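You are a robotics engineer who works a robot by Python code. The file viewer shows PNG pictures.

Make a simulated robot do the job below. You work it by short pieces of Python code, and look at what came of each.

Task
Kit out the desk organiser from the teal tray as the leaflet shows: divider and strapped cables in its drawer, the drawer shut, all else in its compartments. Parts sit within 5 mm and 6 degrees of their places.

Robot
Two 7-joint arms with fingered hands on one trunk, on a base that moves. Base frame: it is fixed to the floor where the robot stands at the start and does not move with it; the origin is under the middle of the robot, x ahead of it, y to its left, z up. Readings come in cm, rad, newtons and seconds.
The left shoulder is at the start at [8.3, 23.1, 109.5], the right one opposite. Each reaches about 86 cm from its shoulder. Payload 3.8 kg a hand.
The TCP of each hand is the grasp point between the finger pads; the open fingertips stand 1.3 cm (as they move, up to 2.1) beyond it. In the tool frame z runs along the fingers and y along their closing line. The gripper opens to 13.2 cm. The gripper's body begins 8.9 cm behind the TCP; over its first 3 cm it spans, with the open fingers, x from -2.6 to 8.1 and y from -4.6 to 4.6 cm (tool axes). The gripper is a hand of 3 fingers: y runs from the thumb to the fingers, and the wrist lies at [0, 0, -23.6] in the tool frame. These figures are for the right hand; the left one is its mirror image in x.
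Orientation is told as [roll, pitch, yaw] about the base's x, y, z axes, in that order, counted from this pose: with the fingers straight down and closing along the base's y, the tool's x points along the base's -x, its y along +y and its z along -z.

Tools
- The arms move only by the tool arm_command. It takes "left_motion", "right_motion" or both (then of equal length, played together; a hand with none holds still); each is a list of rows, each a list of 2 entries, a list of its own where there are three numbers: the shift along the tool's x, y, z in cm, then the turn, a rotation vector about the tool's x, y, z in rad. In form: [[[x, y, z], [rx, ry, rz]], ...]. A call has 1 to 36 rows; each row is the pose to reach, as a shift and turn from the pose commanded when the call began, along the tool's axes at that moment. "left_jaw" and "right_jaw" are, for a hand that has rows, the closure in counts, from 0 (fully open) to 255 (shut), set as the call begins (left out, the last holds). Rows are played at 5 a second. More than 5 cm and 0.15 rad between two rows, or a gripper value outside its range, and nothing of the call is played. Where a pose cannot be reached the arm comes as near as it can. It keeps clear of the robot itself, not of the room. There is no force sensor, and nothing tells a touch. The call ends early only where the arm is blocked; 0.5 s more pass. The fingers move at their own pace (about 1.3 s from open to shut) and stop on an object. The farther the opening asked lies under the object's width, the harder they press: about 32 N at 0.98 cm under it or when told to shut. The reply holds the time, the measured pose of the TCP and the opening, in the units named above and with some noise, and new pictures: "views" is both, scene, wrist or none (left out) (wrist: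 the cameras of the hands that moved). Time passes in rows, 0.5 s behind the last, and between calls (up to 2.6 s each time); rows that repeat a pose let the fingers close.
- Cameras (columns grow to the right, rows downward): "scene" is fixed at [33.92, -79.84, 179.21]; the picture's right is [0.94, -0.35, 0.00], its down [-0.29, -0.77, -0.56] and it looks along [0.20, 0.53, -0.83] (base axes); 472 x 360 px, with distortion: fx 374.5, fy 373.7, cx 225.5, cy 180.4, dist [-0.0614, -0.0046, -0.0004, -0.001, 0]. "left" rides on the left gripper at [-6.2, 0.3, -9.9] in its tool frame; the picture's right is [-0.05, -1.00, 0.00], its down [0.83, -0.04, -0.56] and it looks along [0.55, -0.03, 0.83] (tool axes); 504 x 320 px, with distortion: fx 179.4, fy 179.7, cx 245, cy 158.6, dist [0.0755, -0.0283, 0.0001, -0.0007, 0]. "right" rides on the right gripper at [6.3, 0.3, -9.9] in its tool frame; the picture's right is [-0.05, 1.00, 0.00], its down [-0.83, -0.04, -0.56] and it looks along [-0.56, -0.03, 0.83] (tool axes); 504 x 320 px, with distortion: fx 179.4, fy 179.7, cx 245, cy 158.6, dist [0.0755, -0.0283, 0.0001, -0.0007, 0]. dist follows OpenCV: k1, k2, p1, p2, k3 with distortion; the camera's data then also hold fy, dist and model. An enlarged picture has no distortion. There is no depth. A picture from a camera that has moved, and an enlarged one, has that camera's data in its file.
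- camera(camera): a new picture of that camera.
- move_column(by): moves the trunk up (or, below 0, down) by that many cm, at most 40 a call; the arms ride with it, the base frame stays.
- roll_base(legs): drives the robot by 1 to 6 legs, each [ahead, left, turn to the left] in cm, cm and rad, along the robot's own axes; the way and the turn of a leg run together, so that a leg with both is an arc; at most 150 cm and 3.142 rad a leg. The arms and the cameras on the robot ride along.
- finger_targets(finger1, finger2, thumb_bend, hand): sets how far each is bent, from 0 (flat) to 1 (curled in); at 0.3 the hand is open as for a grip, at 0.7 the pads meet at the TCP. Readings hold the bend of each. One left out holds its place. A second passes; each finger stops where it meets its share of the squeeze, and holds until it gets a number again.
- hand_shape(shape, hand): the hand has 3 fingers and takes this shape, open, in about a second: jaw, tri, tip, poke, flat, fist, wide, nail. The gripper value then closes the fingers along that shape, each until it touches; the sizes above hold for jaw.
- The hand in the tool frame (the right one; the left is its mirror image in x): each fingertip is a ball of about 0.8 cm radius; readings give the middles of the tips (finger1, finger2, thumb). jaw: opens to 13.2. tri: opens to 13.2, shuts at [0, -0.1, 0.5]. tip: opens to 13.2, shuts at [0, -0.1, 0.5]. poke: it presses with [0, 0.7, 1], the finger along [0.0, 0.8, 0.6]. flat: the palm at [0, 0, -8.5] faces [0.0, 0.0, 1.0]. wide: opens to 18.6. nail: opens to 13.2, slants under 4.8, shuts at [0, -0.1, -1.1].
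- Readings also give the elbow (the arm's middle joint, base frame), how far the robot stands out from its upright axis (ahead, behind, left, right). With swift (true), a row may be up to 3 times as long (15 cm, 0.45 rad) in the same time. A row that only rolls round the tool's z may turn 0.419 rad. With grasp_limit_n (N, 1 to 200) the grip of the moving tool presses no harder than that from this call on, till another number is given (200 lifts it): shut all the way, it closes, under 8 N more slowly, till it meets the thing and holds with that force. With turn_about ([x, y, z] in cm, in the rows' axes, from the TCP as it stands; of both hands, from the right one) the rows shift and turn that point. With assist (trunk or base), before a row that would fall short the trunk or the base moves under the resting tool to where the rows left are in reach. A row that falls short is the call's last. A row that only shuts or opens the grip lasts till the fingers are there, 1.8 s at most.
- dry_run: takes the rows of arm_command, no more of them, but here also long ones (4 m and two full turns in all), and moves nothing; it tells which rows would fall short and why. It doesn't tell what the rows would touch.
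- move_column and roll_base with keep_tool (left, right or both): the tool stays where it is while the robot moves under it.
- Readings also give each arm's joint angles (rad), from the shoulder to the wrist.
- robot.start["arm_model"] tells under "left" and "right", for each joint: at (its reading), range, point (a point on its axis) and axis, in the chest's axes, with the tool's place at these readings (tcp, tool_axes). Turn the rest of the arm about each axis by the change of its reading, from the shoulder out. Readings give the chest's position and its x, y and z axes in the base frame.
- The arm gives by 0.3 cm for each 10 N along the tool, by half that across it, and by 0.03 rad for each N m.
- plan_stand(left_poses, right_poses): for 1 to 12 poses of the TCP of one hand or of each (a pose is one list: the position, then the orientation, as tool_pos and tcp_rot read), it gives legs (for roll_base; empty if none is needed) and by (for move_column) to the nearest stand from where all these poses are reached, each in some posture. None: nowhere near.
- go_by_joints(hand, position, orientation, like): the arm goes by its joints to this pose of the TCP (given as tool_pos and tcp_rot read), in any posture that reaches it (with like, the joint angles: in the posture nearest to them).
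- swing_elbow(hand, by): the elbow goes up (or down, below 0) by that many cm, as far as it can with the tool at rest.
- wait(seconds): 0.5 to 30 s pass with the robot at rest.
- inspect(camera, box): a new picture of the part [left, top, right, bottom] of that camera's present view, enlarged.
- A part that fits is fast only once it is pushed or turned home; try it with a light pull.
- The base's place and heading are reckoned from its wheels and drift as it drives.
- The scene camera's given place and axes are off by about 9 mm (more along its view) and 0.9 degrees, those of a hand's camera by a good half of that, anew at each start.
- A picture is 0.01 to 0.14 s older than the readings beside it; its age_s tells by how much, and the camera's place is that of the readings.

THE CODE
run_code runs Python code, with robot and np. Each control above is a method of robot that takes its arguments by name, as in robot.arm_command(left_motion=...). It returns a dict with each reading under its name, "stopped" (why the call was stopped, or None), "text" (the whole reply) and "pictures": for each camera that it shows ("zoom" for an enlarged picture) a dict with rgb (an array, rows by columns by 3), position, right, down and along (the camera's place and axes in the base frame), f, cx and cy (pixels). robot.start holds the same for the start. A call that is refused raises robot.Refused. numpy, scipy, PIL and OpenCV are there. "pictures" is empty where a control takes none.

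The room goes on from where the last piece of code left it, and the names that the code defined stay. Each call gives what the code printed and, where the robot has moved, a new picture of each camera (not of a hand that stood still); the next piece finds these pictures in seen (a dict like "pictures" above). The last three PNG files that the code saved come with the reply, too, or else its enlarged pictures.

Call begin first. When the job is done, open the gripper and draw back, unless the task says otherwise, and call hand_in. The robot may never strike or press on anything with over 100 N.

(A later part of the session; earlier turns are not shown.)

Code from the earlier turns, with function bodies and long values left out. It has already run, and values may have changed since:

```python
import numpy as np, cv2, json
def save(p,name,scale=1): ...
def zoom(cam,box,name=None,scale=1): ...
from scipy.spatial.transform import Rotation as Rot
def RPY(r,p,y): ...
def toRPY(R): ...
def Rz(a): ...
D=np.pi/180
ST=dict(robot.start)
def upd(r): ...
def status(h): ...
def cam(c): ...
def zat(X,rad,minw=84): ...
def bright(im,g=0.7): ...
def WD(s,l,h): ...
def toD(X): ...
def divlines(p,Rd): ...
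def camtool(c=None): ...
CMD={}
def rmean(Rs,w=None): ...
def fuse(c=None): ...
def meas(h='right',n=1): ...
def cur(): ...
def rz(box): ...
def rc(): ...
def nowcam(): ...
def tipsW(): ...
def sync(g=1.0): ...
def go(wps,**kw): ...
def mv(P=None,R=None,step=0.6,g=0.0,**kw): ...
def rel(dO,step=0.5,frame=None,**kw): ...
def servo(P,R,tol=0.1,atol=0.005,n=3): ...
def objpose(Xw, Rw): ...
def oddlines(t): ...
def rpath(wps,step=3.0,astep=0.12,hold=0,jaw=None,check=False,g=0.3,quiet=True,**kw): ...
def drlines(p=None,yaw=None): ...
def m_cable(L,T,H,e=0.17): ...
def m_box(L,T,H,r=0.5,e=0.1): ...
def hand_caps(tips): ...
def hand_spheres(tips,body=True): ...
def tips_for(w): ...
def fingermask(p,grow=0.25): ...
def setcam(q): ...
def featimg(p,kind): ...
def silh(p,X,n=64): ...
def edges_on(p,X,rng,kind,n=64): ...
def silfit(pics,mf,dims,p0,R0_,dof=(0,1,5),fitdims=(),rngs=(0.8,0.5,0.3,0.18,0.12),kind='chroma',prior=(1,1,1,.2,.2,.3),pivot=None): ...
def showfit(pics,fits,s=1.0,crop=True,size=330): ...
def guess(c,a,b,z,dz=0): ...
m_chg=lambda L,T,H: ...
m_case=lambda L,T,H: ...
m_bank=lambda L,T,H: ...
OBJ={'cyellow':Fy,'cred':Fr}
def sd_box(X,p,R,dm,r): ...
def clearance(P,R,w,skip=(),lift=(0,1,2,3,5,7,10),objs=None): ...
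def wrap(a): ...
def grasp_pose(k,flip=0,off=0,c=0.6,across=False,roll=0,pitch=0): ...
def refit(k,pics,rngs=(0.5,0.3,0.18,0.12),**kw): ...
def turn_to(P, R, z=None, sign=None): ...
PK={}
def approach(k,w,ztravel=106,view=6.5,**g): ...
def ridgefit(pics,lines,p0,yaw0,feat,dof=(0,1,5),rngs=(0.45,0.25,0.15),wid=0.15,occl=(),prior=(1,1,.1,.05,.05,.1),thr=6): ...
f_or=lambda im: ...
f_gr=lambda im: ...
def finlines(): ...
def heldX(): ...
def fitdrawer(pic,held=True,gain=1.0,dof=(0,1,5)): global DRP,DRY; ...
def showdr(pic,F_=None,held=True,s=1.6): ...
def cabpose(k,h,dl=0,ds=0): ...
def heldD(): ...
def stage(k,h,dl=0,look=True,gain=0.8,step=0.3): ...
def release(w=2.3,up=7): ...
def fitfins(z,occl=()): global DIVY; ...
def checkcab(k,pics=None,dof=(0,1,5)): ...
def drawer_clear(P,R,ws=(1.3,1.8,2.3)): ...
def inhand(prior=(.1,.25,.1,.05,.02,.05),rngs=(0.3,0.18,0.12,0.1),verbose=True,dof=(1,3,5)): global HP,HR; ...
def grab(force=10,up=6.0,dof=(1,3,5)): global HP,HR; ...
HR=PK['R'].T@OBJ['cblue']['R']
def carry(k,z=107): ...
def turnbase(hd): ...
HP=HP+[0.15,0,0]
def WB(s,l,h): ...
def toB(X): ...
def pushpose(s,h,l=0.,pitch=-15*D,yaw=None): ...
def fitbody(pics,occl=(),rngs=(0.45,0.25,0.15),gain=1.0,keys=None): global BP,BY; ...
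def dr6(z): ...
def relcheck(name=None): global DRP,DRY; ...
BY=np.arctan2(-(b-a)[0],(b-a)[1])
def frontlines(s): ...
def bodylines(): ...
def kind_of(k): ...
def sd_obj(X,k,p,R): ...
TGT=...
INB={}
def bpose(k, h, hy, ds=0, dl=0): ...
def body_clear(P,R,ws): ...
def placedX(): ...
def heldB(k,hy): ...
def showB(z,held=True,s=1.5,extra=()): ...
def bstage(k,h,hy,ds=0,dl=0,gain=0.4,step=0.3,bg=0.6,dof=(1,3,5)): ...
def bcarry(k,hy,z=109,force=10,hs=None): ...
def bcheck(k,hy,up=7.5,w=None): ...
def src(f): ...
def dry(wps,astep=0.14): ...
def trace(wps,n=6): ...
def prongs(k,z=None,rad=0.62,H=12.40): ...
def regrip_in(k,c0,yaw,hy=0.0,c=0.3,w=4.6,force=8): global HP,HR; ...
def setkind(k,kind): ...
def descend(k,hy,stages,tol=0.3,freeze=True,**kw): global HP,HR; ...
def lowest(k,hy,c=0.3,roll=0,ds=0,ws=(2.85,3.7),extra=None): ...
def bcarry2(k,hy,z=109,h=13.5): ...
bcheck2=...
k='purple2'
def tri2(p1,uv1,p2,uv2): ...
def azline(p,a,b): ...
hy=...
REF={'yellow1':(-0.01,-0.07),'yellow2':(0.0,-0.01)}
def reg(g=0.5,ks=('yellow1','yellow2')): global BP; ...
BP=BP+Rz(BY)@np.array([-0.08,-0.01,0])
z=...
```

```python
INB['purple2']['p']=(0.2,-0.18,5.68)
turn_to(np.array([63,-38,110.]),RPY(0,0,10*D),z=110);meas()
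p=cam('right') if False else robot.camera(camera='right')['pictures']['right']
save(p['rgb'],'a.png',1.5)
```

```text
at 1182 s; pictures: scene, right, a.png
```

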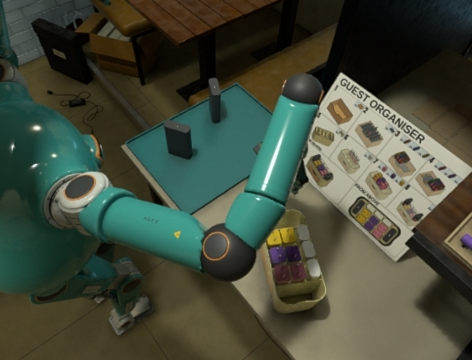

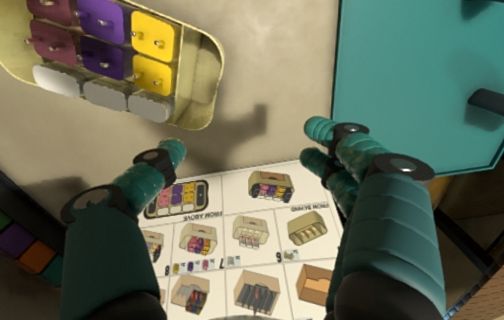

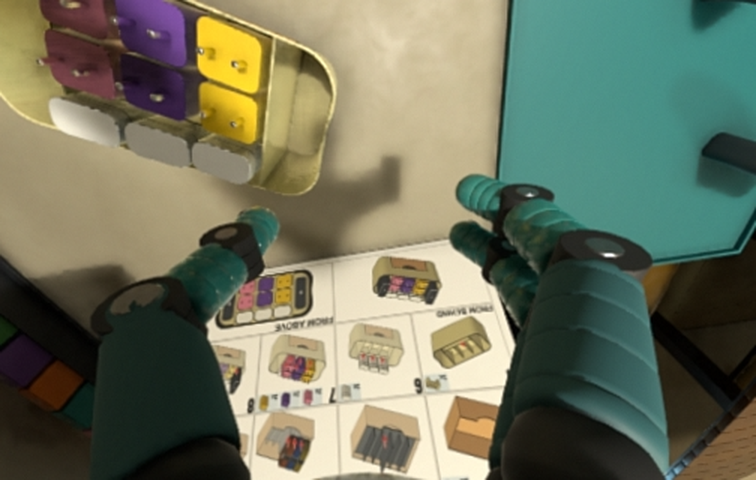

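```python
a=rz([232,158,312,210]);b=rz([138,170,218,222])
save(bright(a['rgb'])[::-1,::-1].copy(),'a.png',1.7);save(bright(b['rgb'])[::-1,::-1].copy(),'b.png',1.7)
c=zoom('scene',[150,70,240,165],'c.png',1.5)
```

```text
at 1182 s; pictures: a.png, b.png, c.png
```

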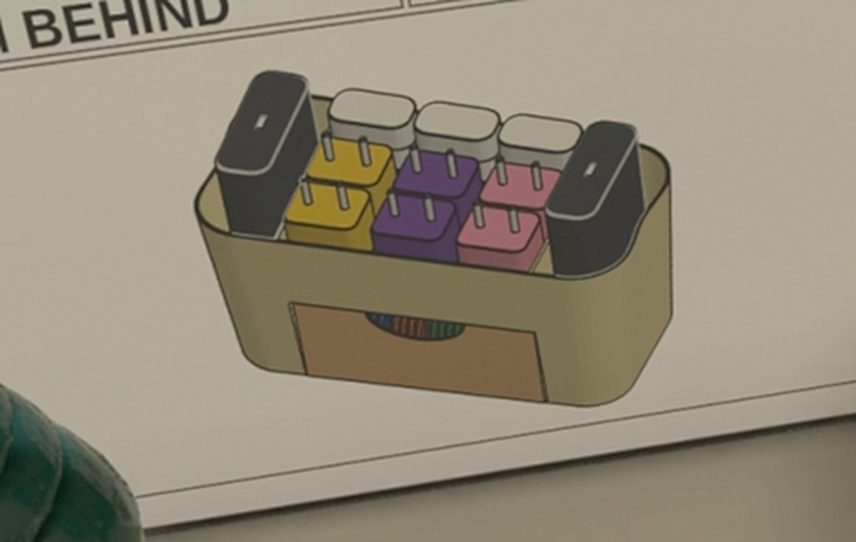

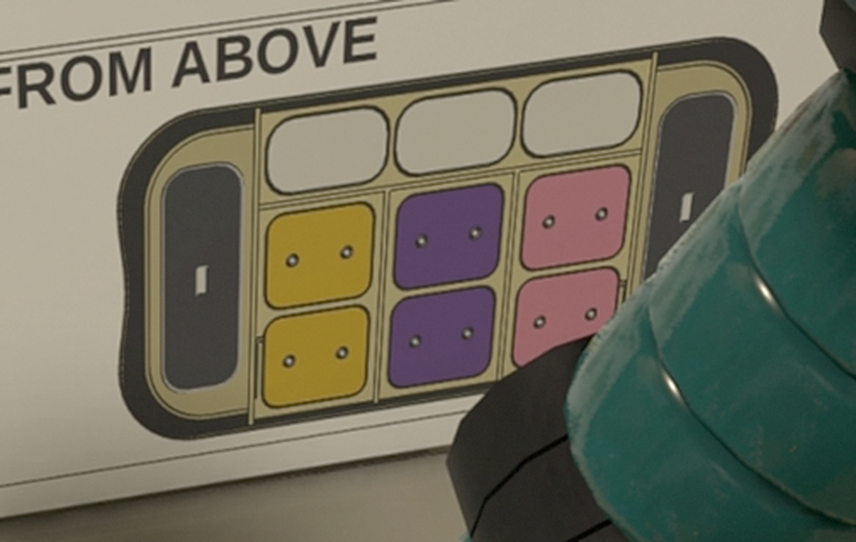

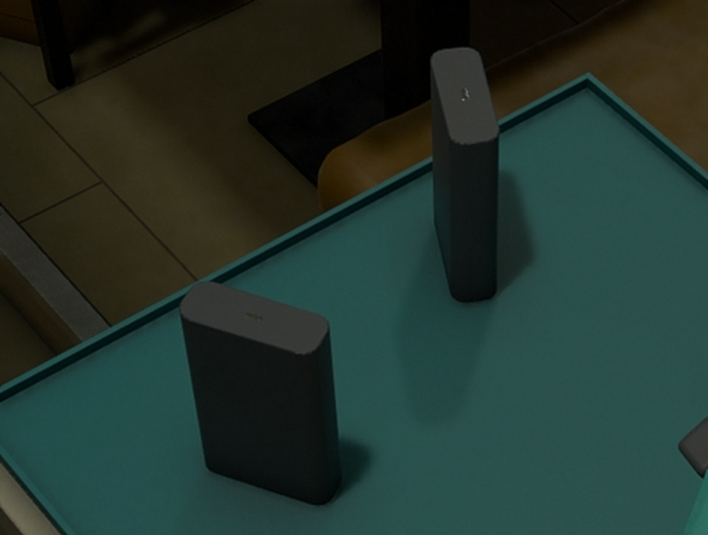

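```python
INB['pink1']['p']=(0.23,-4.52,5.68);INB['yellow2']['p']=(0.2,4.57,5.68);INB['yellow1']['p']=(-3.32,4.51,5.68)
for k_ in ('bank1','bank2'):
    s,l,f=TGT[k_]
    for hy_ in (0,180):
        out=[]
        for c_ in (0.6,0.9):
          for off in (-1.5,-1.3,-1.0,-0.5,0,0.2,0.4):
            R=RPY(0,0,BY+hy_*D);P=WB(s+off,l,f+12.5-c_+0.45)
            out.append((c_,off,body_clear(P,R,(2.35,3.3))[0]))
        print(k_,l,hy_,out)
for l in (8.69,-8.69):
    for h in (26,24):
        print(l,h,dry([(WB(0,l,h),RPY(0,0,BY))]))
print(OBJ['bank1']['yaw']/D,OBJ['bank2']['yaw']/D)
```

```text
bank1 8.69 0 [(0.6, -1.5, 0.56), (0.6, -1.3, 0.53), (0.6, -1.0, 0.25), (0.6, -0.5, -0.19), (0.6, 0, -0.52), (0.6, 0.2, -0.56), (0.6, 0.4, -0.52), (0.9, -1.5, 0.26), (0.9, -1.3, 0.25), (0.9, -1.0, 0.2), (0.9, -0.5, -0.27), (0.9, 0, -0.66), (0.9, 0.2, -0.71), (0.9, 0.4, -0.66)]
bank1 8.69 180 [(0.6, -1.5, -0.33), (0.6, -1.3, -0.47), (0.6, -1.0, -0.55), (0.6, -0.5, -0.33), (0.6, 0, 0.1), (0.6, 0.2, 0.29), (0.6, 0.4, 0.1), (0.9, -1.5, -0.41), (0.9, -1.3, -0.55), (0.9, -1.0, -0.66), (0.9, -0.5, -0.41), (0.9, 0, 0.06), (0.9, 0.2, 0.23), (0.9, 0.4, 0.06)]
bank2 -8.69 0 [(0.6, -1.5, -0.29), (0.6, -1.3, -0.42), (0.6, -1.0, -0.52), (0.6, -0.5, -0.33), (0.6, 0, 0.09), (0.6, 0.2, 0.28), (0.6, 0.4, 0.15), (0.9, -1.5, -0.37), (0.9, -1.3, -0.53), (0.9, -1.0, -0.61), (0.9, -0.5, -0.43), (0.9, 0, 0.04), (0.9, 0.2, 0.23), (0.9, 0.4, 0.09)]
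bank2 -8.69 180 [(0.6, -1.5, 0.56), (0.6, -1.3, 0.55), (0.6, -1.0, 0.3), (0.6, -0.5, -0.14), (0.6, 0, -0.46), (0.6, 0.2, -0.51), (0.6, 0.4, -0.48), (0.9, -1.5, 0.27), (0.9, -1.3, 0.25), (0.9, -1.0, 0.24), (0.9, -0.5, -0.22), (0.9, 0, -0.6), (0.9, 0.2, -0.67), (0.9, 0.4, -0.63)]
8.69 26 every row is in reach
8.69 24 every row is in reach
-8.69 26 every row is in reach
-8.69 24 every row is in reach
-41.34824250308253 -98.88328591953922
at 1182 s; pictures: scene
```

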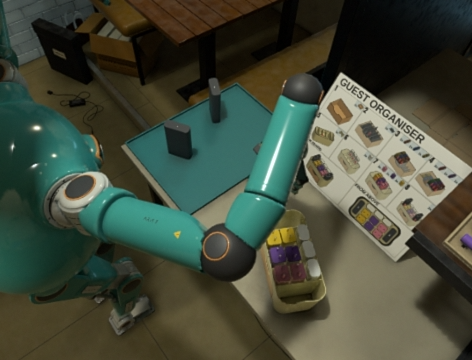

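```python
TGT['bank1']=(0,-8.69,0.17);TGT['bank2']=(0,8.69,0.17)
k='bank1'
save(approach(k,4.2,111,flip=0,off=0.22,c=0.65),'a.png')
```

```text
refit bank1 d [ 0.07 -0.06  0.  ] dyaw -0.2 res 0.029 [64] 
 refit bank1 d [-0.    0.04  0.  ] dyaw 0.3 res 0.03 [64, 64] 
 clearance (10.42, 'bank2')
servo err [-0.04 -0.06  0.11] 0.48 n 1
 at grasp err [-0.1  -0.14 -0.12]
servo err [ 0.02  0.03 -0.04] 0.57 n 1
 tips in object [[-0.99, 2.85, 11.84], [1.36, 2.84, 11.86], [0.28, -3.12, 11.91]]
at 1193 s; pictures: scene, right, a.png
```

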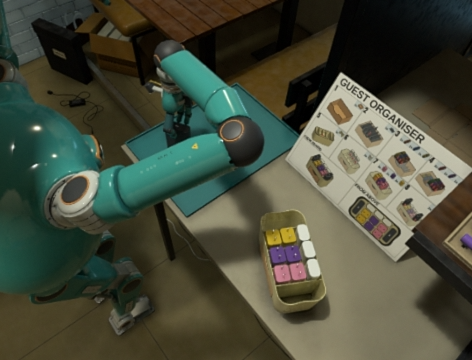

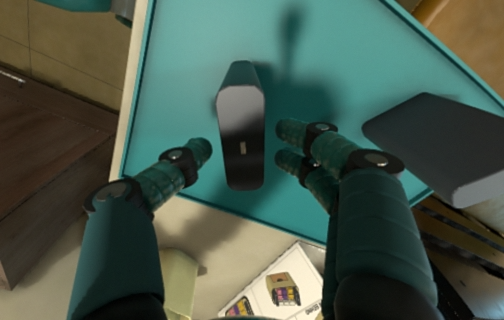

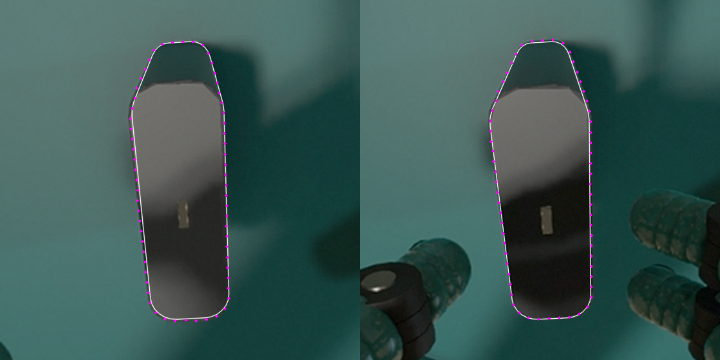

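```python
im=grab(force=20,up=2.5);save(im,'a.png');print(HP,Rot.from_matrix(cur()[1]@HR).as_euler('xyz')/D,ST['right_fingertips'])
c=zoom('scene',[140,70,240,175],'c.png',1.3)
```

```text
width 2.36 [[1.22, 1.9, 0.5], [-1.23, 1.83, 0.49], [-0.04, -2.01, 0.38]]
 inhand change [ 0.   -0.02  0.  ] [0.07 0.   0.1 ] res 0.031 [47] w 2.39
[ 0.13 -0.03 12.3 ] [ -0.05  -0.03 -41.18] [[1.22, 1.9, 0.5], [-1.23, 1.83, 0.49], [-0.04, -2.01, 0.38]]
at 1198 s; pictures: scene, right, a.png, c.png
```

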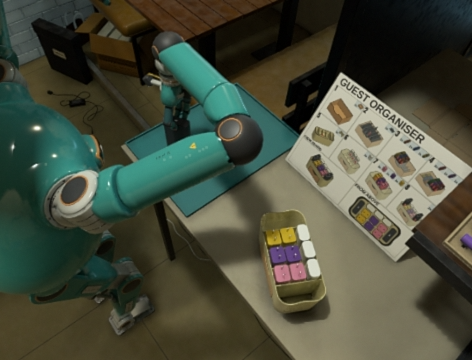

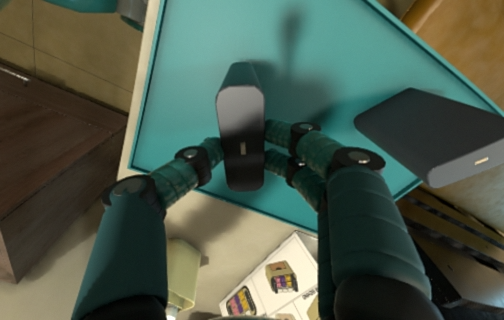

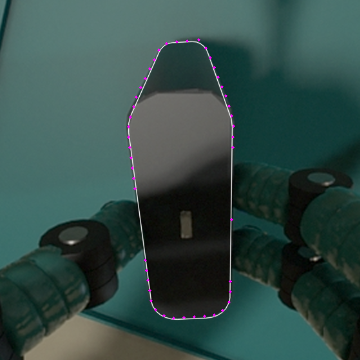

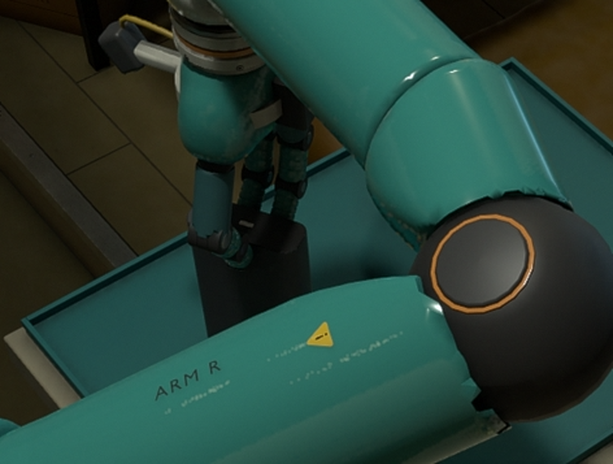

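```python
hy=0.0
P,R=bpose(k,14.0,hy);print(P)
go([(np.r_[CMD['p'][:2],106],None,1.2),(np.array([56,-27,110.]),R,1.5)]);meas()
save(inhand(rngs=(0.3,0.18,0.12),dof=(0,1,3,4,5),prior=(.1,.1,.1,.02,.02,.03)),'a.png')
P,R=bpose(k,14.0,hy)
go([(np.r_[58,-31,P[2]],R,1.2),(P,R,1.5)]);meas();print(heldB(k,hy))
z=zat(WB(0,-7,9),10);save(showB(z),'b.png')
```

```text
[ 59.12 -61.04 114.22]
 inhand change [-0.13 -0.    0.  ] [-0.08 -0.83  0.12] res 0.013 [45] w 2.38
NOT DONE: right hand would fall short: row 16, 17, 18, 19, 20, 21, 22, 23, 24, 25, 26, 27 (row 16: joint 1, 6 at its end (1 is at the shoulder); short by 0.8 cm and 0.0 rad; another posture of the arm reaches the last pose; with assist the robot looks for a place from which the rows are in reach)
Traceback (most recent call last):
  File "code203", line 6, in <module>
    go([(np.r_[58,-31,P[2]],R,1.2),(P,R,1.5)]);meas();print(heldB(k,hy))
    ~~^^^^^^^^^^^^^^^^^^^^^^^^^^^^^^^^^^^^^^^^
  File "code78", line 41, in go
    if not rpath(wps,check=True,**kw): raise RuntimeError('go failed')
                                       ^^^^^^^^^^^^^^^^^^^^^^^^^^^^^^^
RuntimeError: go failed
at 1203 s; pictures: scene, right, a.png
```

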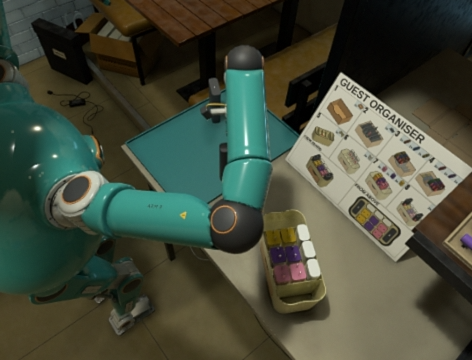

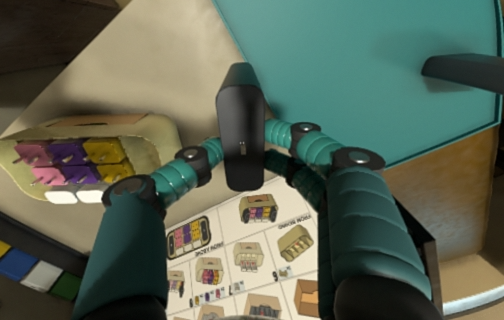

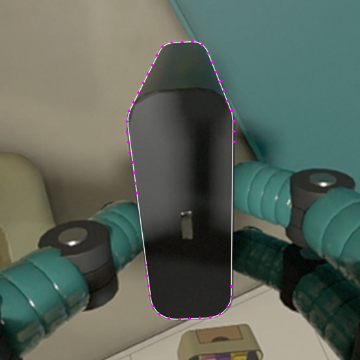

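```python
status('right');print({a:b for a,b in ST.items() if 'column' in a or 'trunk' in a or 'chest' in a})
for h in (13.6,13.2,12.9):
    P,R=bpose(k,h,hy);print(h,dry([(np.r_[58,-31,P[2]],R),(P,R)]))
print([a for a in robot.start.keys()])
print(robot.start['text'][:1500])
```

```text
right p [ 56.09 -27.27 109.88] rpy [ -0.     0.74 -10.89] w 2.38 q [ 2.18  1.58 -1.27  1.92  2.05 -1.83 -0.12] elb [ 45.27 -53.49 124.68] t 1202.6
{'trunk travel left (down, up)': [-41.6, 6.5], 'chest position': [9.2, -13.96, 111.68], 'chest axes': [[0.8659, 0.3362, -0.3705], [-0.3619, 0.9322, 0.0001], [0.3454, 0.134, 0.9288]]}
13.6 right hand would fall short: row 6, 7, 8, 9, 10 (row 6: joint 1, 6 at its end (1 is at the shoulder); short by 0.8 cm and 0.0 rad; another posture of the arm reaches the last pose; with assist the robot looks for a place from which the rows are in reach)
13.2 every row is in reach
12.9 every row is in reach
['stopped', 'text', 'clock', 'left_tool_pos', 'left_tcp_rot', 'left_gripper_width', 'left_shape', 'left_bend', 'left_fingertips', 'left_joint angles', 'left_elbow', 'right_tool_pos', 'right_tcp_rot', 'right_gripper_width', 'right_shape', 'right_bend', 'right_fingertips', 'right_joint angles', 'right_elbow', 'trunk travel left (down, up)', 'robot x, y, heading', 'stands out', 'chest position', 'chest axes', 'pictures', 'arm_model']
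clock: 0.0
left_tool_pos: [30.48, -1.82, 122.45]
left_tcp_rot: [-0.001, 0.0, -0.001]
left_gripper_width: 13.18
left_shape: jaw
left_bend: [0.3, 0.3, 0.3]
left_fingertips: [[-1.18, 7.43, 0.5], [1.16, 7.42, 0.51], [-0.03, -7.54, 0.4]]
left_joint angles: [2.719, 0.696, -1.028, 1.499, -0.815, 2.011, 0.145]
left_elbow: [32.05, 24.29, 131.45]
right_tool_pos: [30.46, -31.67, 109.6]
right_tcp_rot: [-0.002, 0.0, 0.0]
right_gripper_width: 13.19
right_shape: jaw
right_bend: [0.3, 0.3, 0.3]
right_fingertips: [[1.15, 7.36, 0.47], [-1.24, 7.4, 0.52], [-0.04, -7.51, 0.42]]
right_joint angles: [0.915, 2.11, 0.25, 2.103, -0.763, 1.841, 2.431]
right_elbow: [10.27, -51.36, 123.01]
trunk travel left (down, up): [-37.5, 10.7]
robot x, y, heading: [0.07, -0.03, -0.001]
stands out: [39.2, 28.0, 31.2, 59.4]
chest position: [4.15, -0.02, 107.51]
chest axes: [[0.8929, 0.0, -0.4503], [0.0, 1.0, 0.0], [0.4503, 0.0, 0.8929]]
at 1203 s; pictures: scene
```

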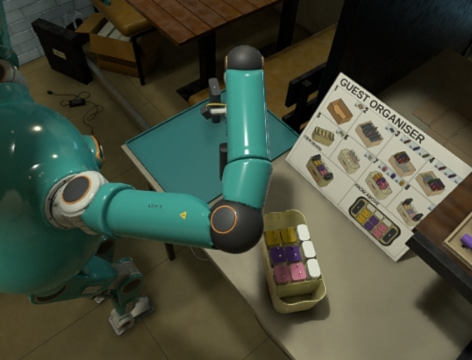

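```python
r=upd(robot.move_column(by=3.5));print(r['stopped']);meas();sync();status('right')
# keep the pitch as gripped (upright), refit the rest
P0,R0_=cur();e=Rot.from_matrix(HR).as_rotvec();HR=HR@Rot.from_rotvec([0,0.83*D,0]).as_matrix();HP=np.array([0.13,HP[1],12.3])
save(inhand(rngs=(0.3,0.18,0.12),dof=(0,1,2,3,5),prior=(.1,.1,.1,.02,.02,.03)),'a.png');print(HP)
P,R=bpose(k,14.0,hy);print(dry([(np.r_[58,-31,P[2]],R),(P,R),bpose(k,0.2,hy)]))
```

```text
None
right p [ 56.09 -27.14 113.39] rpy [  0.23   0.52 -10.71] w 2.38 q [ 1.65  1.41 -0.76  1.84  1.91 -2.   -0.07] elb [ 46.32 -52.5  123.9 ] t 1204.2
 inhand change [-0.05 -0.02 -0.01] [0.28 0.   0.38] res 0.015 [46] w 2.38
[ 0.18 -0.01 12.31]
every row is in reach
at 1204 s; pictures: scene, right, left, a.png
```

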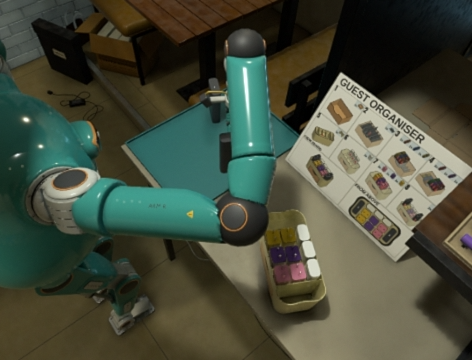

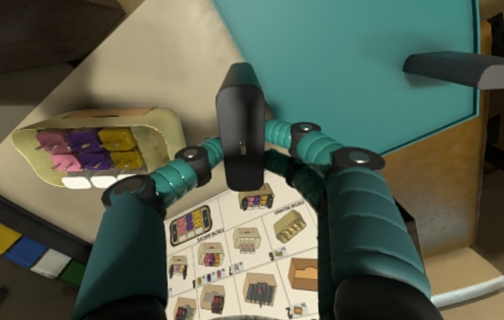

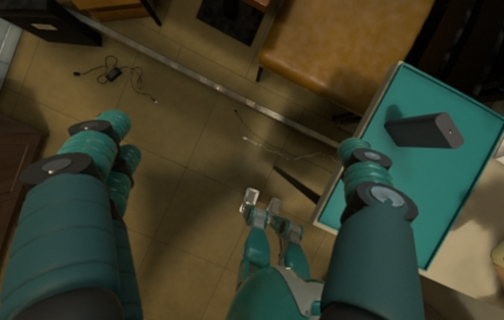

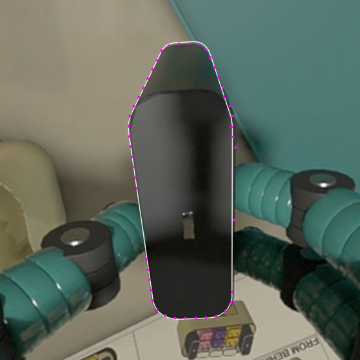

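```python
P,R=bpose(k,14.0,hy)
go([(np.r_[58,-31,P[2]],R,1.0)]);meas();status('right');print(heldB(k,hy))
assert heldB(k,hy)[0][2]>13.6
P1,_=bpose(k,14.0,hy,dl=12);go([(P1,R,1.3)]);meas();status('right');print(heldB(k,hy))
assert heldB(k,hy)[0][2]>13.6
go([(P,R,1.3)]);meas();status('right');print(heldB(k,hy))
z=zat(WB(0,-7,9),10);save(showB(z),'b.png')
```

```text
right p [ 57.88 -31.04 114.43] rpy [  0.06   0.46 -11.75] w 2.34 q [ 1.76  1.53 -0.93  1.78  1.94 -1.96 -0.22] elb [ 44.41 -54.46 126.01] t 1206.3
(array([-7.19, 29.24, 14.16]), array([ 0.15,  0.03, -0.24]))
right p [ 61.46 -49.08 114.4 ] rpy [  0.06   0.46 -11.75] w 2.34 q [ 1.59  1.84 -0.94  1.53  1.86 -1.94 -0.82] elb [ 36.55 -60.95 126.6 ] t 1210.3
(array([-0.16, 12.11, 14.15]), array([ 0.09,  0.08, -0.25]))
right p [ 59.22 -61.01 114.23] rpy [  0.06   0.46 -11.75] w 2.34 q [ 1.56  2.03 -1.06  1.37  1.86 -1.9  -1.18] elb [ 31.67 -62.99 127.75] t 1213.2
(array([-0.  ,  0.11, 14.  ]), array([ 0.11,  0.06, -0.23]))
at 1213 s; pictures: scene, right, b.png
```

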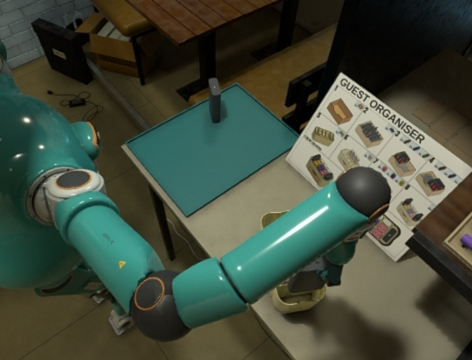

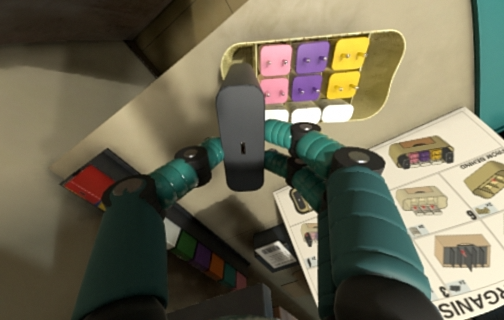

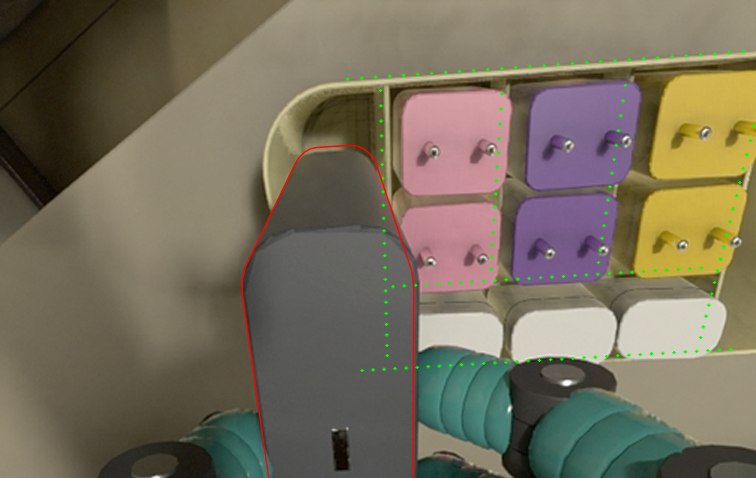

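```python
REF.update(pink1=(0.05,0.08),pink2=(0.0,0.15),purple1=(0.05,0.0),purple2=(0.01,-0.18))
reg(0.7,('pink2','purple1','purple2'))
def bankstage(k,h,step=0.4,ks=('pink2','purple1'),g=0.4,**kw):
    global HP,HR
    mv(*bpose(k,h,hy,**kw),step=step);meas();reg(g,ks)
    hp,hr=HP.copy(),HR.copy();inhand(rngs=(0.25,0.15,0.1),dof=(1,3,5),prior=(.1,.1,.1,.02,.02,.03));pm=heldB(k,hy);HP,HR=hp,hr
    p,r=heldB(k,hy);print(f'h={h} held',p,r.round(1),'| by sight',pm[0],pm[1].round(1),'elbow',ST['right_elbow'][2]);sync(0.4)
    PK['zd']=zat(WB(-1,TGT[k][1]*0.8,9),8);return p
for h_ in (12.0,10.6): bankstage(k,h_)
save(showB(PK['zd']),'b.png')
```

```text
pink2 ds,dl [0.13 0.35] gap 1.92 yaw -1.3 r [np.float64(0.18), np.float64(0.18)]
purple1 ds,dl [0.15 0.2 ] gap 1.91 yaw 1.0 r [np.float64(0.23), np.float64(0.24)]
purple2 ds,dl [0.15 0.01] gap 1.98 yaw -2.1 r [np.float64(0.22), np.float64(0.27)]
  body shift [0.12 0.2 ]
pink2 ds,dl [-0.12  0.14] gap 1.9 yaw -1.3 r [np.float64(0.18), np.float64(0.18)]
purple1 ds,dl [-0.08 -0.01] gap 1.92 yaw 0.6 r [np.float64(0.23), np.float64(0.24)]
  body shift [-0.13 -0.01]
 inhand change [0.   0.02 0.  ] [-0.47  0.   -0.63] res 0.022 [45] w 2.34
h=12.0 held [-0.07 -0.06 11.97] [0.1 0.1 0.3] | by sight [-0.07 -0.13 11.97] [-0.4  0.1 -0.4] elbow 127.56
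pink2 ds,dl [0.06 0.2 ] gap 1.9 yaw -0.8 r [np.float64(0.18), np.float64(0.18)]
purple1 ds,dl [0.09 0.05] gap 1.89 yaw 1.0 r [np.float64(0.23), np.float64(0.24)]
  body shift [0.05 0.05]
 inhand change [0.   0.02 0.  ] [-0.41  0.   -0.46] res 0.022 [46] w 2.34
h=10.6 held [ 0.    0.11 10.55] [0.1 0.1 0.3] | by sight [ 0.    0.04 10.55] [-0.3  0.1 -0.2] elbow 127.8
at 1217 s; pictures: scene, right, b.png
```

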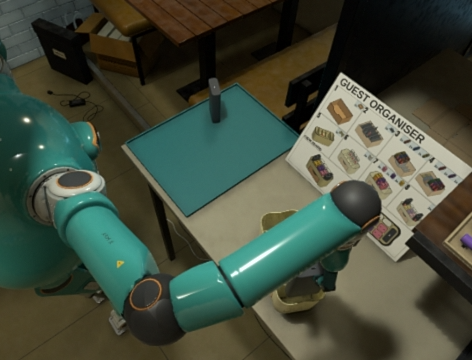

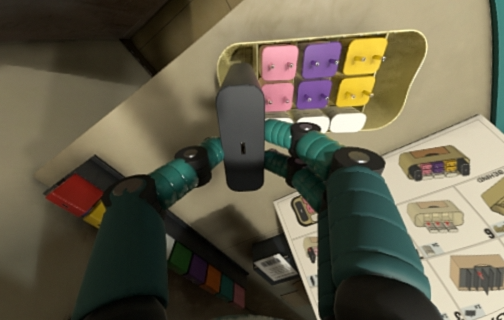

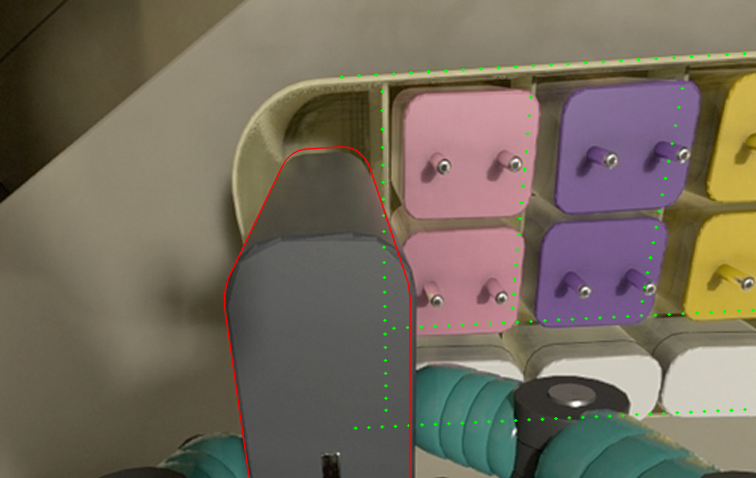

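```python
inhand(rngs=(0.25,0.15,0.1),dof=(1,3,5),prior=(.1,.1,.1,.02,.02,.03))
for h_,st_ in ((9.6,0.3),(8.5,0.3),(6.5,0.5),(4.5,0.5)):
    p=bankstage(k,h_,st_)
    if np.abs(p-[0,0,h_]).max()>0.3: print('stop');break
save(showB(PK['zd']),'b.png')
```

```text
inhand change [0.   0.02 0.  ] [-0.44  0.   -0.56] res 0.024 [45] w 2.34
pink2 ds,dl [-0.02  0.08] gap 1.93 yaw -1.3 r [np.float64(0.18), np.float64(0.18)]
purple1 ds,dl [ 0.02 -0.05] gap 1.94 yaw 0.6 r [np.float64(0.23), np.float64(0.25)]
  body shift [-0.02 -0.06]
 inhand change [ 0. -0.  0.] [-0.06  0.   -0.01] res 0.022 [46] w 2.34
h=9.6 held [-0.01  0.02  9.49] [-0.3  0.1 -0.3] | by sight [-0.01  0.    9.49] [-0.4  0.1 -0.3] elbow 128.04
pink2 ds,dl [0.   0.16] gap 1.93 yaw -1.4 r [np.float64(0.18), np.float64(0.19)]
purple1 ds,dl [0.04 0.03] gap 1.91 yaw 1.2 r [np.float64(0.23), np.float64(0.25)]
  body shift [-0.    0.02]
 inhand change [0. 0. 0.] [ 0.01  0.   -0.02] res 0.02 [45] w 2.34
h=8.5 held [ 0.06 -0.1   8.61] [-0.4  0.2 -0.3] | by sight [ 0.06 -0.09  8.61] [-0.3  0.2 -0.3] elbow 127.72
pink2 ds,dl [-0.03  0.07] gap 1.93 yaw -1.5 r [np.float64(0.18), np.float64(0.18)]
purple1 ds,dl [ 0.01 -0.04] gap 1.92 yaw 1.1 r [np.float64(0.23), np.float64(0.44)]
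  body shift [-0.03 -0.06]
 inhand change [0.   0.01 0.  ] [-0.15  0.    0.17] res 0.024 [46] w 2.34
h=6.5 held [0.04 0.14 6.65] [ 0.1 -0.   0.2] | by sight [0.04 0.11 6.65] [-0.1 -0.   0.4] elbow 127.78
pink2 ds,dl [0.08 0.07] gap 1.91 yaw -0.9 r [np.float64(0.18), np.float64(0.17)]
purple1 ds,dl [ 0.04 -0.11] gap 1.87 yaw 4.6 r [np.float64(0.24), np.float64(0.42)]
  body shift [ 0.04 -0.1 ]
 inhand change [0.   0.01 0.  ] [-0.16  0.    0.13] res 0.024 [44] w 2.34
h=4.5 held [0.07 0.02 4.68] [0.1 0.1 0.2] | by sight [ 0.07 -0.01  4.68] [-0.1  0.1  0.3] elbow 127.6
at 1224 s; pictures: scene, right, b.png
```

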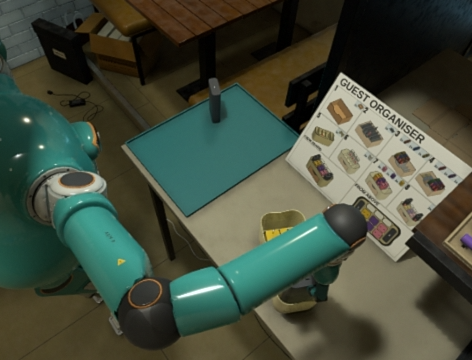

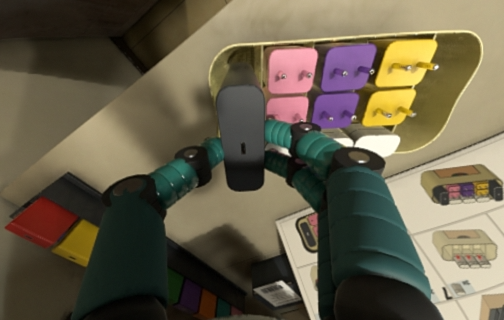

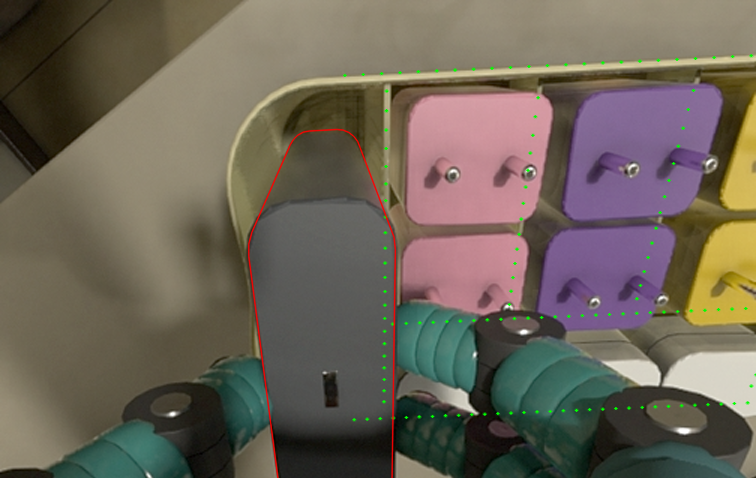

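```python
for h_,st_ in ((2.6,0.5),(1.5,0.3),(0.7,0.25)):
    p=bankstage(k,h_,st_,ks=('pink2',),g=0.3)
    print(body_clear(*cur(),(2.35,3.2)))
    if np.abs(p-[0,0,h_]).max()>0.3: print('stop');break
save(showB(PK['zd']),'b.png')
```

```text
pink2 ds,dl [-0.02  0.11] gap 1.91 yaw -1.2 r [np.float64(0.17), np.float64(0.18)]
  body shift [-0.02 -0.04]
 inhand change [ 0. -0.  0.] [0.11 0.   0.46] res 0.02 [43] w 2.34
h=2.6 held [ 0.18 -0.12  2.41] [-0.  -0.4  0.2] | by sight [ 0.18 -0.1   2.41] [ 0.1 -0.4  0.7] elbow 127.73
(1.45, 'pink1')
pink2 ds,dl [0.05 0.18] gap 1.9 yaw -0.7 r [np.float64(0.18), np.float64(0.2)]
  body shift [0.05 0.03]
 inhand change [ 0. -0.  0.] [-0.09  0.    0.5 ] res 0.024 [43] w 2.34
h=1.5 held [0.18 0.05 1.58] [ 0.  -0.1 -0.1] | by sight [0.18 0.03 1.58] [-0.  -0.1  0.4] elbow 127.69
(0.73, 'pink1')
pink2 ds,dl [-0.07  0.13] gap 1.91 yaw -0.7 r [np.float64(0.19), np.float64(0.21)]
  body shift [-0.07 -0.02]
 inhand change [0. 0. 0.] [-0.06  0.    0.4 ] res 0.028 [44] w 2.34
h=0.7 held [0.03 0.13 0.77] [ 0.1 -0.2 -0.1] | by sight [0.03 0.12 0.77] [ 0.  -0.2  0.3] elbow 127.71
(0.44, 'pink1')
at 1230 s; pictures: scene, right, b.png
```

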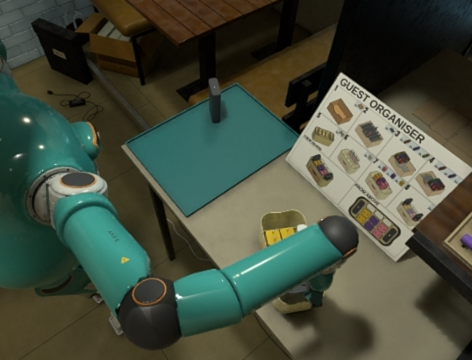

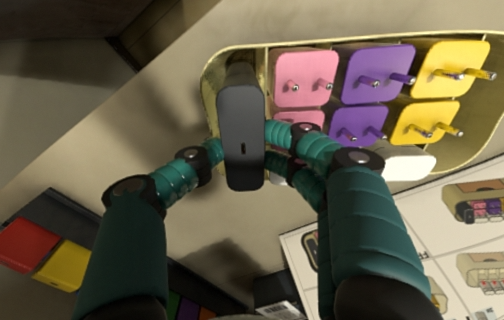

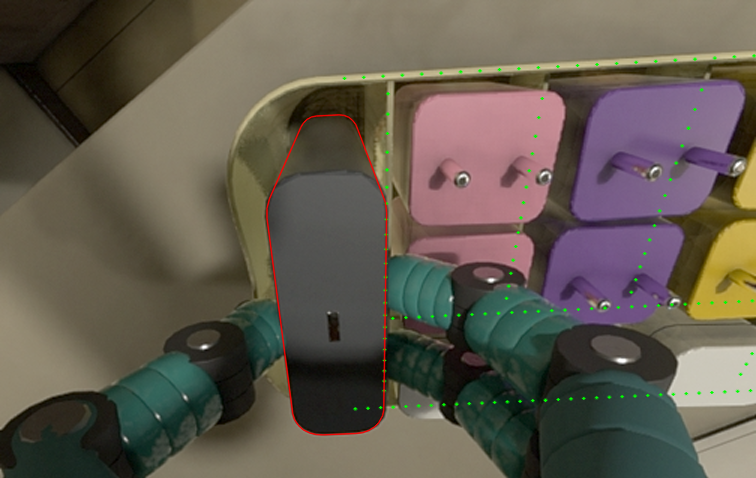

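```python
p=bankstage(k,0.38,0.2,ks=('pink2',),g=0.3)
mv(*bpose(k,0.15,hy),step=0.15);meas();print(heldB(k,hy),body_clear(*cur(),(2.35,3.3)))
save(bcheck2(k,hy,w=3.3,up=6),'c.png')
for k_ in ('pink1','pink2'): c,z,uvs=prongs(k_,rad=0.45)
```

```text
pink2 ds,dl [0.01 0.16] gap 1.94 yaw -1.0 r [np.float64(0.19), np.float64(0.2)]
  body shift [0.01 0.01]
 inhand change [0. 0. 0.] [0.1  0.   0.47] res 0.029 [45] w 2.34
h=0.38 held [-0.02  0.01  0.34] [ 0.1 -0.1 -0.1] | by sight [-0.02  0.03  0.34] [ 0.2 -0.1  0.4] elbow 127.9
(array([0.04, 0.12, 0.34]), array([ 0.05, -0.14, -0.12])) (0.28, 'pink1')
pink1 ds,dl [-0.01  0.1 ] gap 1.9 yaw 0.9 r [np.float64(0.18), np.float64(0.15)]
pink2 ds,dl [-0.04  0.19] gap 1.94 yaw -1.4 r [np.float64(0.17), np.float64(0.18)]
at 1238 s; pictures: scene, right, c.png
```

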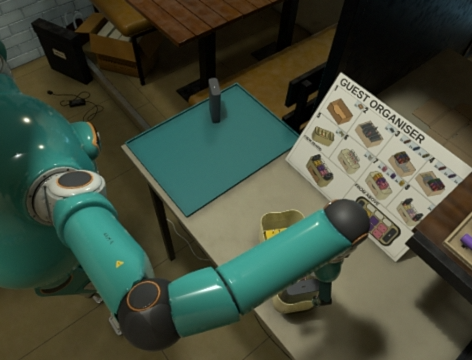

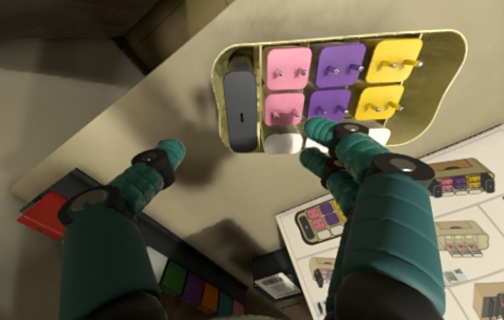

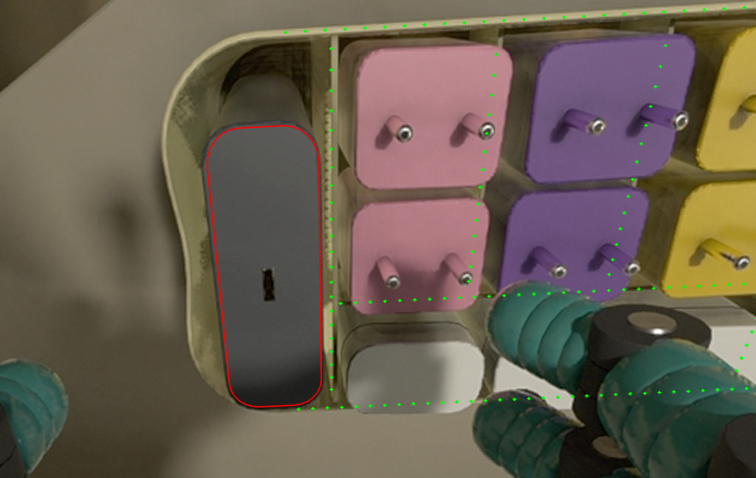

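```python
go([(np.r_[CMD['p'][:2],110],None),(np.array([58,-28,110.]),RPY(0,0,10*D))])
k='bank2'
P,R=grasp_pose(k,flip=1,off=-1.35,c=0.65);print(toRPY(R)/D,dry([(np.r_[P[:2],109],R),(P,R)]))
save(approach(k,4.2,109,flip=1,off=-1.35,c=0.65),'a.png')
```

```text
[ 0.    0.   81.12] every row is in reach
 refit bank2 d [ 0.09 -0.13  0.  ] dyaw 0.4 res 0.035 [64] 
 refit bank2 d [-0.03  0.06  0.  ] dyaw -1.0 res 0.034 [63, 64] 
 clearance (99, None)
servo err [-0.03 -0.06 -0.09] 0.5 n 1
 at grasp err [-0.04  0.05 -0.11]
 tips in object [[2.52, -2.9, 11.73], [0.12, -3.02, 11.7], [1.37, 2.99, 11.87]]
at 1251 s; pictures: scene, right, a.png
```

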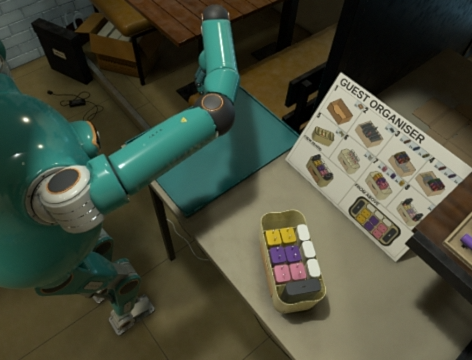

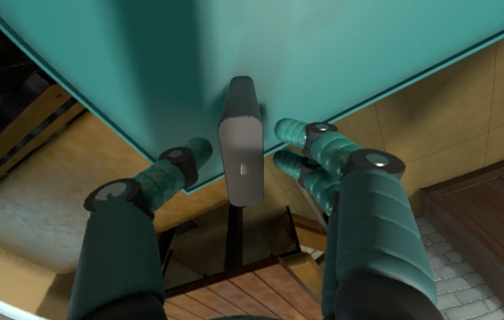

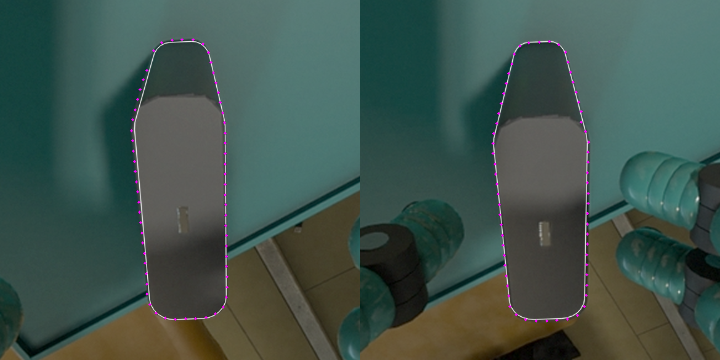

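```python
im=grab(force=22,up=2.0);print(HP,ST['right_fingertips'])
z0=rz([190,60,300,215]);upd(robot.wait(seconds=3));z1=rz([190,60,300,215])
save(np.hstack([z0['rgb'][:,150:350],z1['rgb'][:,150:350]]),'b.png',1.5)
hp,hr=HP.copy(),HR.copy()
save(inhand(rngs=(0.4,0.25,0.15,0.1),dof=(0,1,2,3,4,5),prior=(.1,.1,.1,.02,.04,.03)),'a.png');HP,HR=hp,hr
```

```text
width 2.37 [[1.26, 1.92, 0.49], [-1.22, 1.91, 0.49], [-0.06, -2.03, 0.45]]
 inhand change [0.   0.04 0.  ] [-0.38  0.   -0.38] res 0.042 [40] w 2.37
[-1.29  0.06 12.22] [[1.26, 1.92, 0.49], [-1.22, 1.91, 0.49], [-0.06, -2.03, 0.45]]
 inhand change [0.22 0.02 0.2 ] [ 0.46 -1.64 -0.07] res 0.014 [47] w 2.33
at 1258 s; pictures: scene, right, b.png, a.png
```

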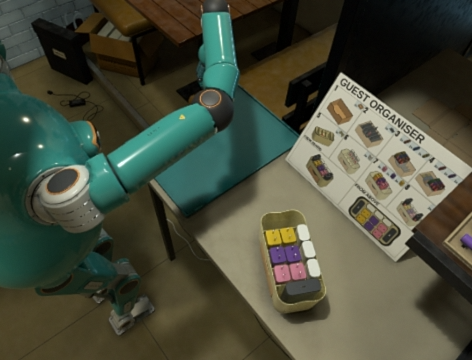

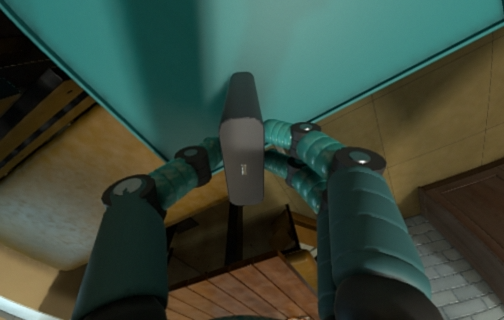

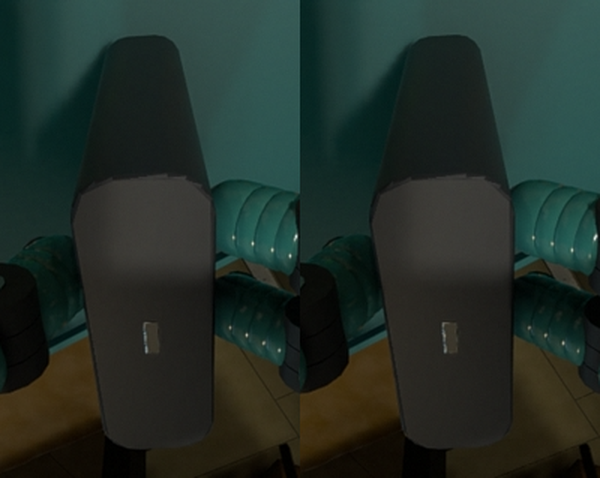

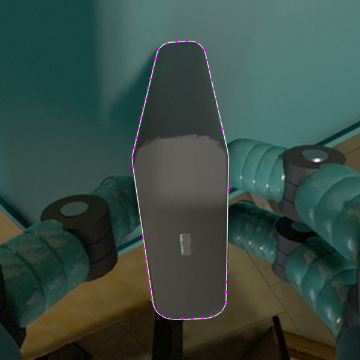

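```python
inhand(rngs=(0.5,0.3,0.18,0.12),dof=(1,3,4,5),prior=(.1,.1,.1,.02,.06,.03));print(HP)
hy=0.0
P,R=bpose(k,12.0,hy);print(P,toRPY(R)/D)
go([(np.r_[CMD['p'][:2],105],None,1.2),(np.array([61,-10,106.]),Rz(-45*D)@CMD['R'],1.2)],astep=0.08)
go([(np.array([61,-25,110.]),R,1.2)],astep=0.08);meas()
save(inhand(rngs=(0.3,0.18,0.12),dof=(1,3,4,5),prior=(.1,.1,.1,.02,.04,.03)),'a.png');print(HP)
P,R=bpose(k,12.0,hy);print(dry([(np.r_[62,-31,P[2]],R),(P,R),bpose(k,0.2,hy)]))
print([(h_,body_clear(*bpose(k,h_,hy),(2.35,3.3))) for h_ in (0.17,0.5,1.0)])
```

```text
inhand change [0.   0.05 0.  ] [ 0.28 -2.57 -0.43] res 0.03 [47] w 2.33
[-0.76 -0.05 12.26]
[ 61.01 -43.59 112.13] [ -0.03  -2.93 -10.8 ]
 inhand change [0.   0.02 0.  ] [-0.29 -0.74  0.74] res 0.018 [44] w 2.33
[-0.61  0.01 12.27]
every row is in reach
[(0.17, (0.42, 'yellow2')), (0.5, (0.67, 'yellow2')), (1.0, (0.74, 'yellow2'))]
at 1265 s; pictures: scene, right, a.png
```

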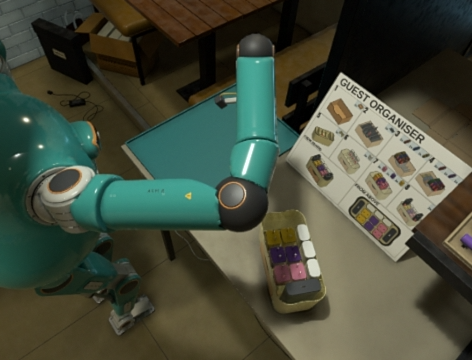

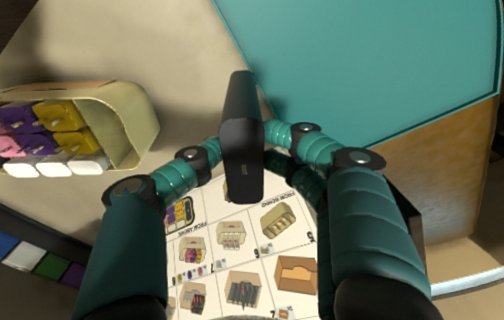

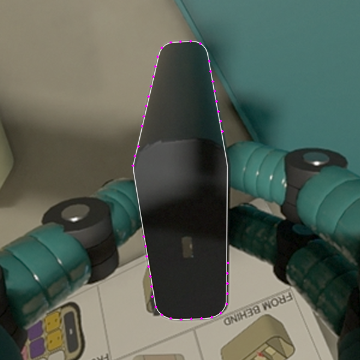

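```python
def bankstage2(k,h,step=0.4,ks=('yellow1',),g=0.4,upd_=True,**kw):
    global HP,HR
    mv(*bpose(k,h,hy,**kw),step=step);meas()
    if ks: reg(g,ks)
    hp,hr=HP.copy(),HR.copy();inhand(rngs=(0.25,0.15,0.1),dof=(1,3,4,5),prior=(.1,.1,.1,.015,.015,.02));pm=heldB(k,hy)
    if not upd_: HP,HR=hp,hr
    p,r=heldB(k,hy);print(f'h={h} held',p,r.round(1),'| by sight',pm[0],pm[1].round(1),'elbow',ST['right_elbow'][2]);sync(0.4)
    PK['zd']=zat(WB(-1,TGT[k][1]*0.8,9),8);return p
P,R=bpose(k,12.2,hy)
go([(np.r_[62,-31,P[2]],R,1.0)]);meas();print(heldB(k,hy));assert heldB(k,hy)[0][2]>11.5
go([(P,R,1.0)]);meas();print(heldB(k,hy))
reg(0.6,('yellow1','purple1'))
bankstage2(k,10.8,ks=('yellow1','purple1'))
save(showB(PK['zd']),'b.png')
```

```text
(array([-1.41, 12.6 , 12.17]), array([ 0.27,  0.15, -0.18]))
(array([ 0.09, -0.13, 12.1 ]), array([-0.22, -0.12, -0.18]))
yellow1 ds,dl [ 0.02 -0.1 ] gap 1.92 yaw -1.1 r [np.float64(0.19), np.float64(0.2)]
purple1 ds,dl [ 0.07 -0.  ] gap 1.89 yaw 0.7 r [np.float64(0.24), np.float64(0.23)]
  body shift [ 0.03 -0.02]
yellow1 ds,dl [-0.04 -0.11] gap 1.92 yaw -0.7 r [np.float64(0.2), np.float64(0.2)]
purple1 ds,dl [ 0.01 -0.  ] gap 1.9 yaw 0.8 r [np.float64(0.24), np.float64(0.23)]
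  body shift [-0.03 -0.02]
 inhand change [0.   0.02 0.  ] [-0.35 -0.41  0.06] res 0.017 [47] w 2.36
h=10.8 held [-0.09 -0.02 10.76] [ 0.1  0.3 -0.1] | by sight [-0.09 -0.02 10.76] [ 0.1  0.3 -0.1] elbow 126.7
at 1272 s; pictures: scene, right, b.png
```

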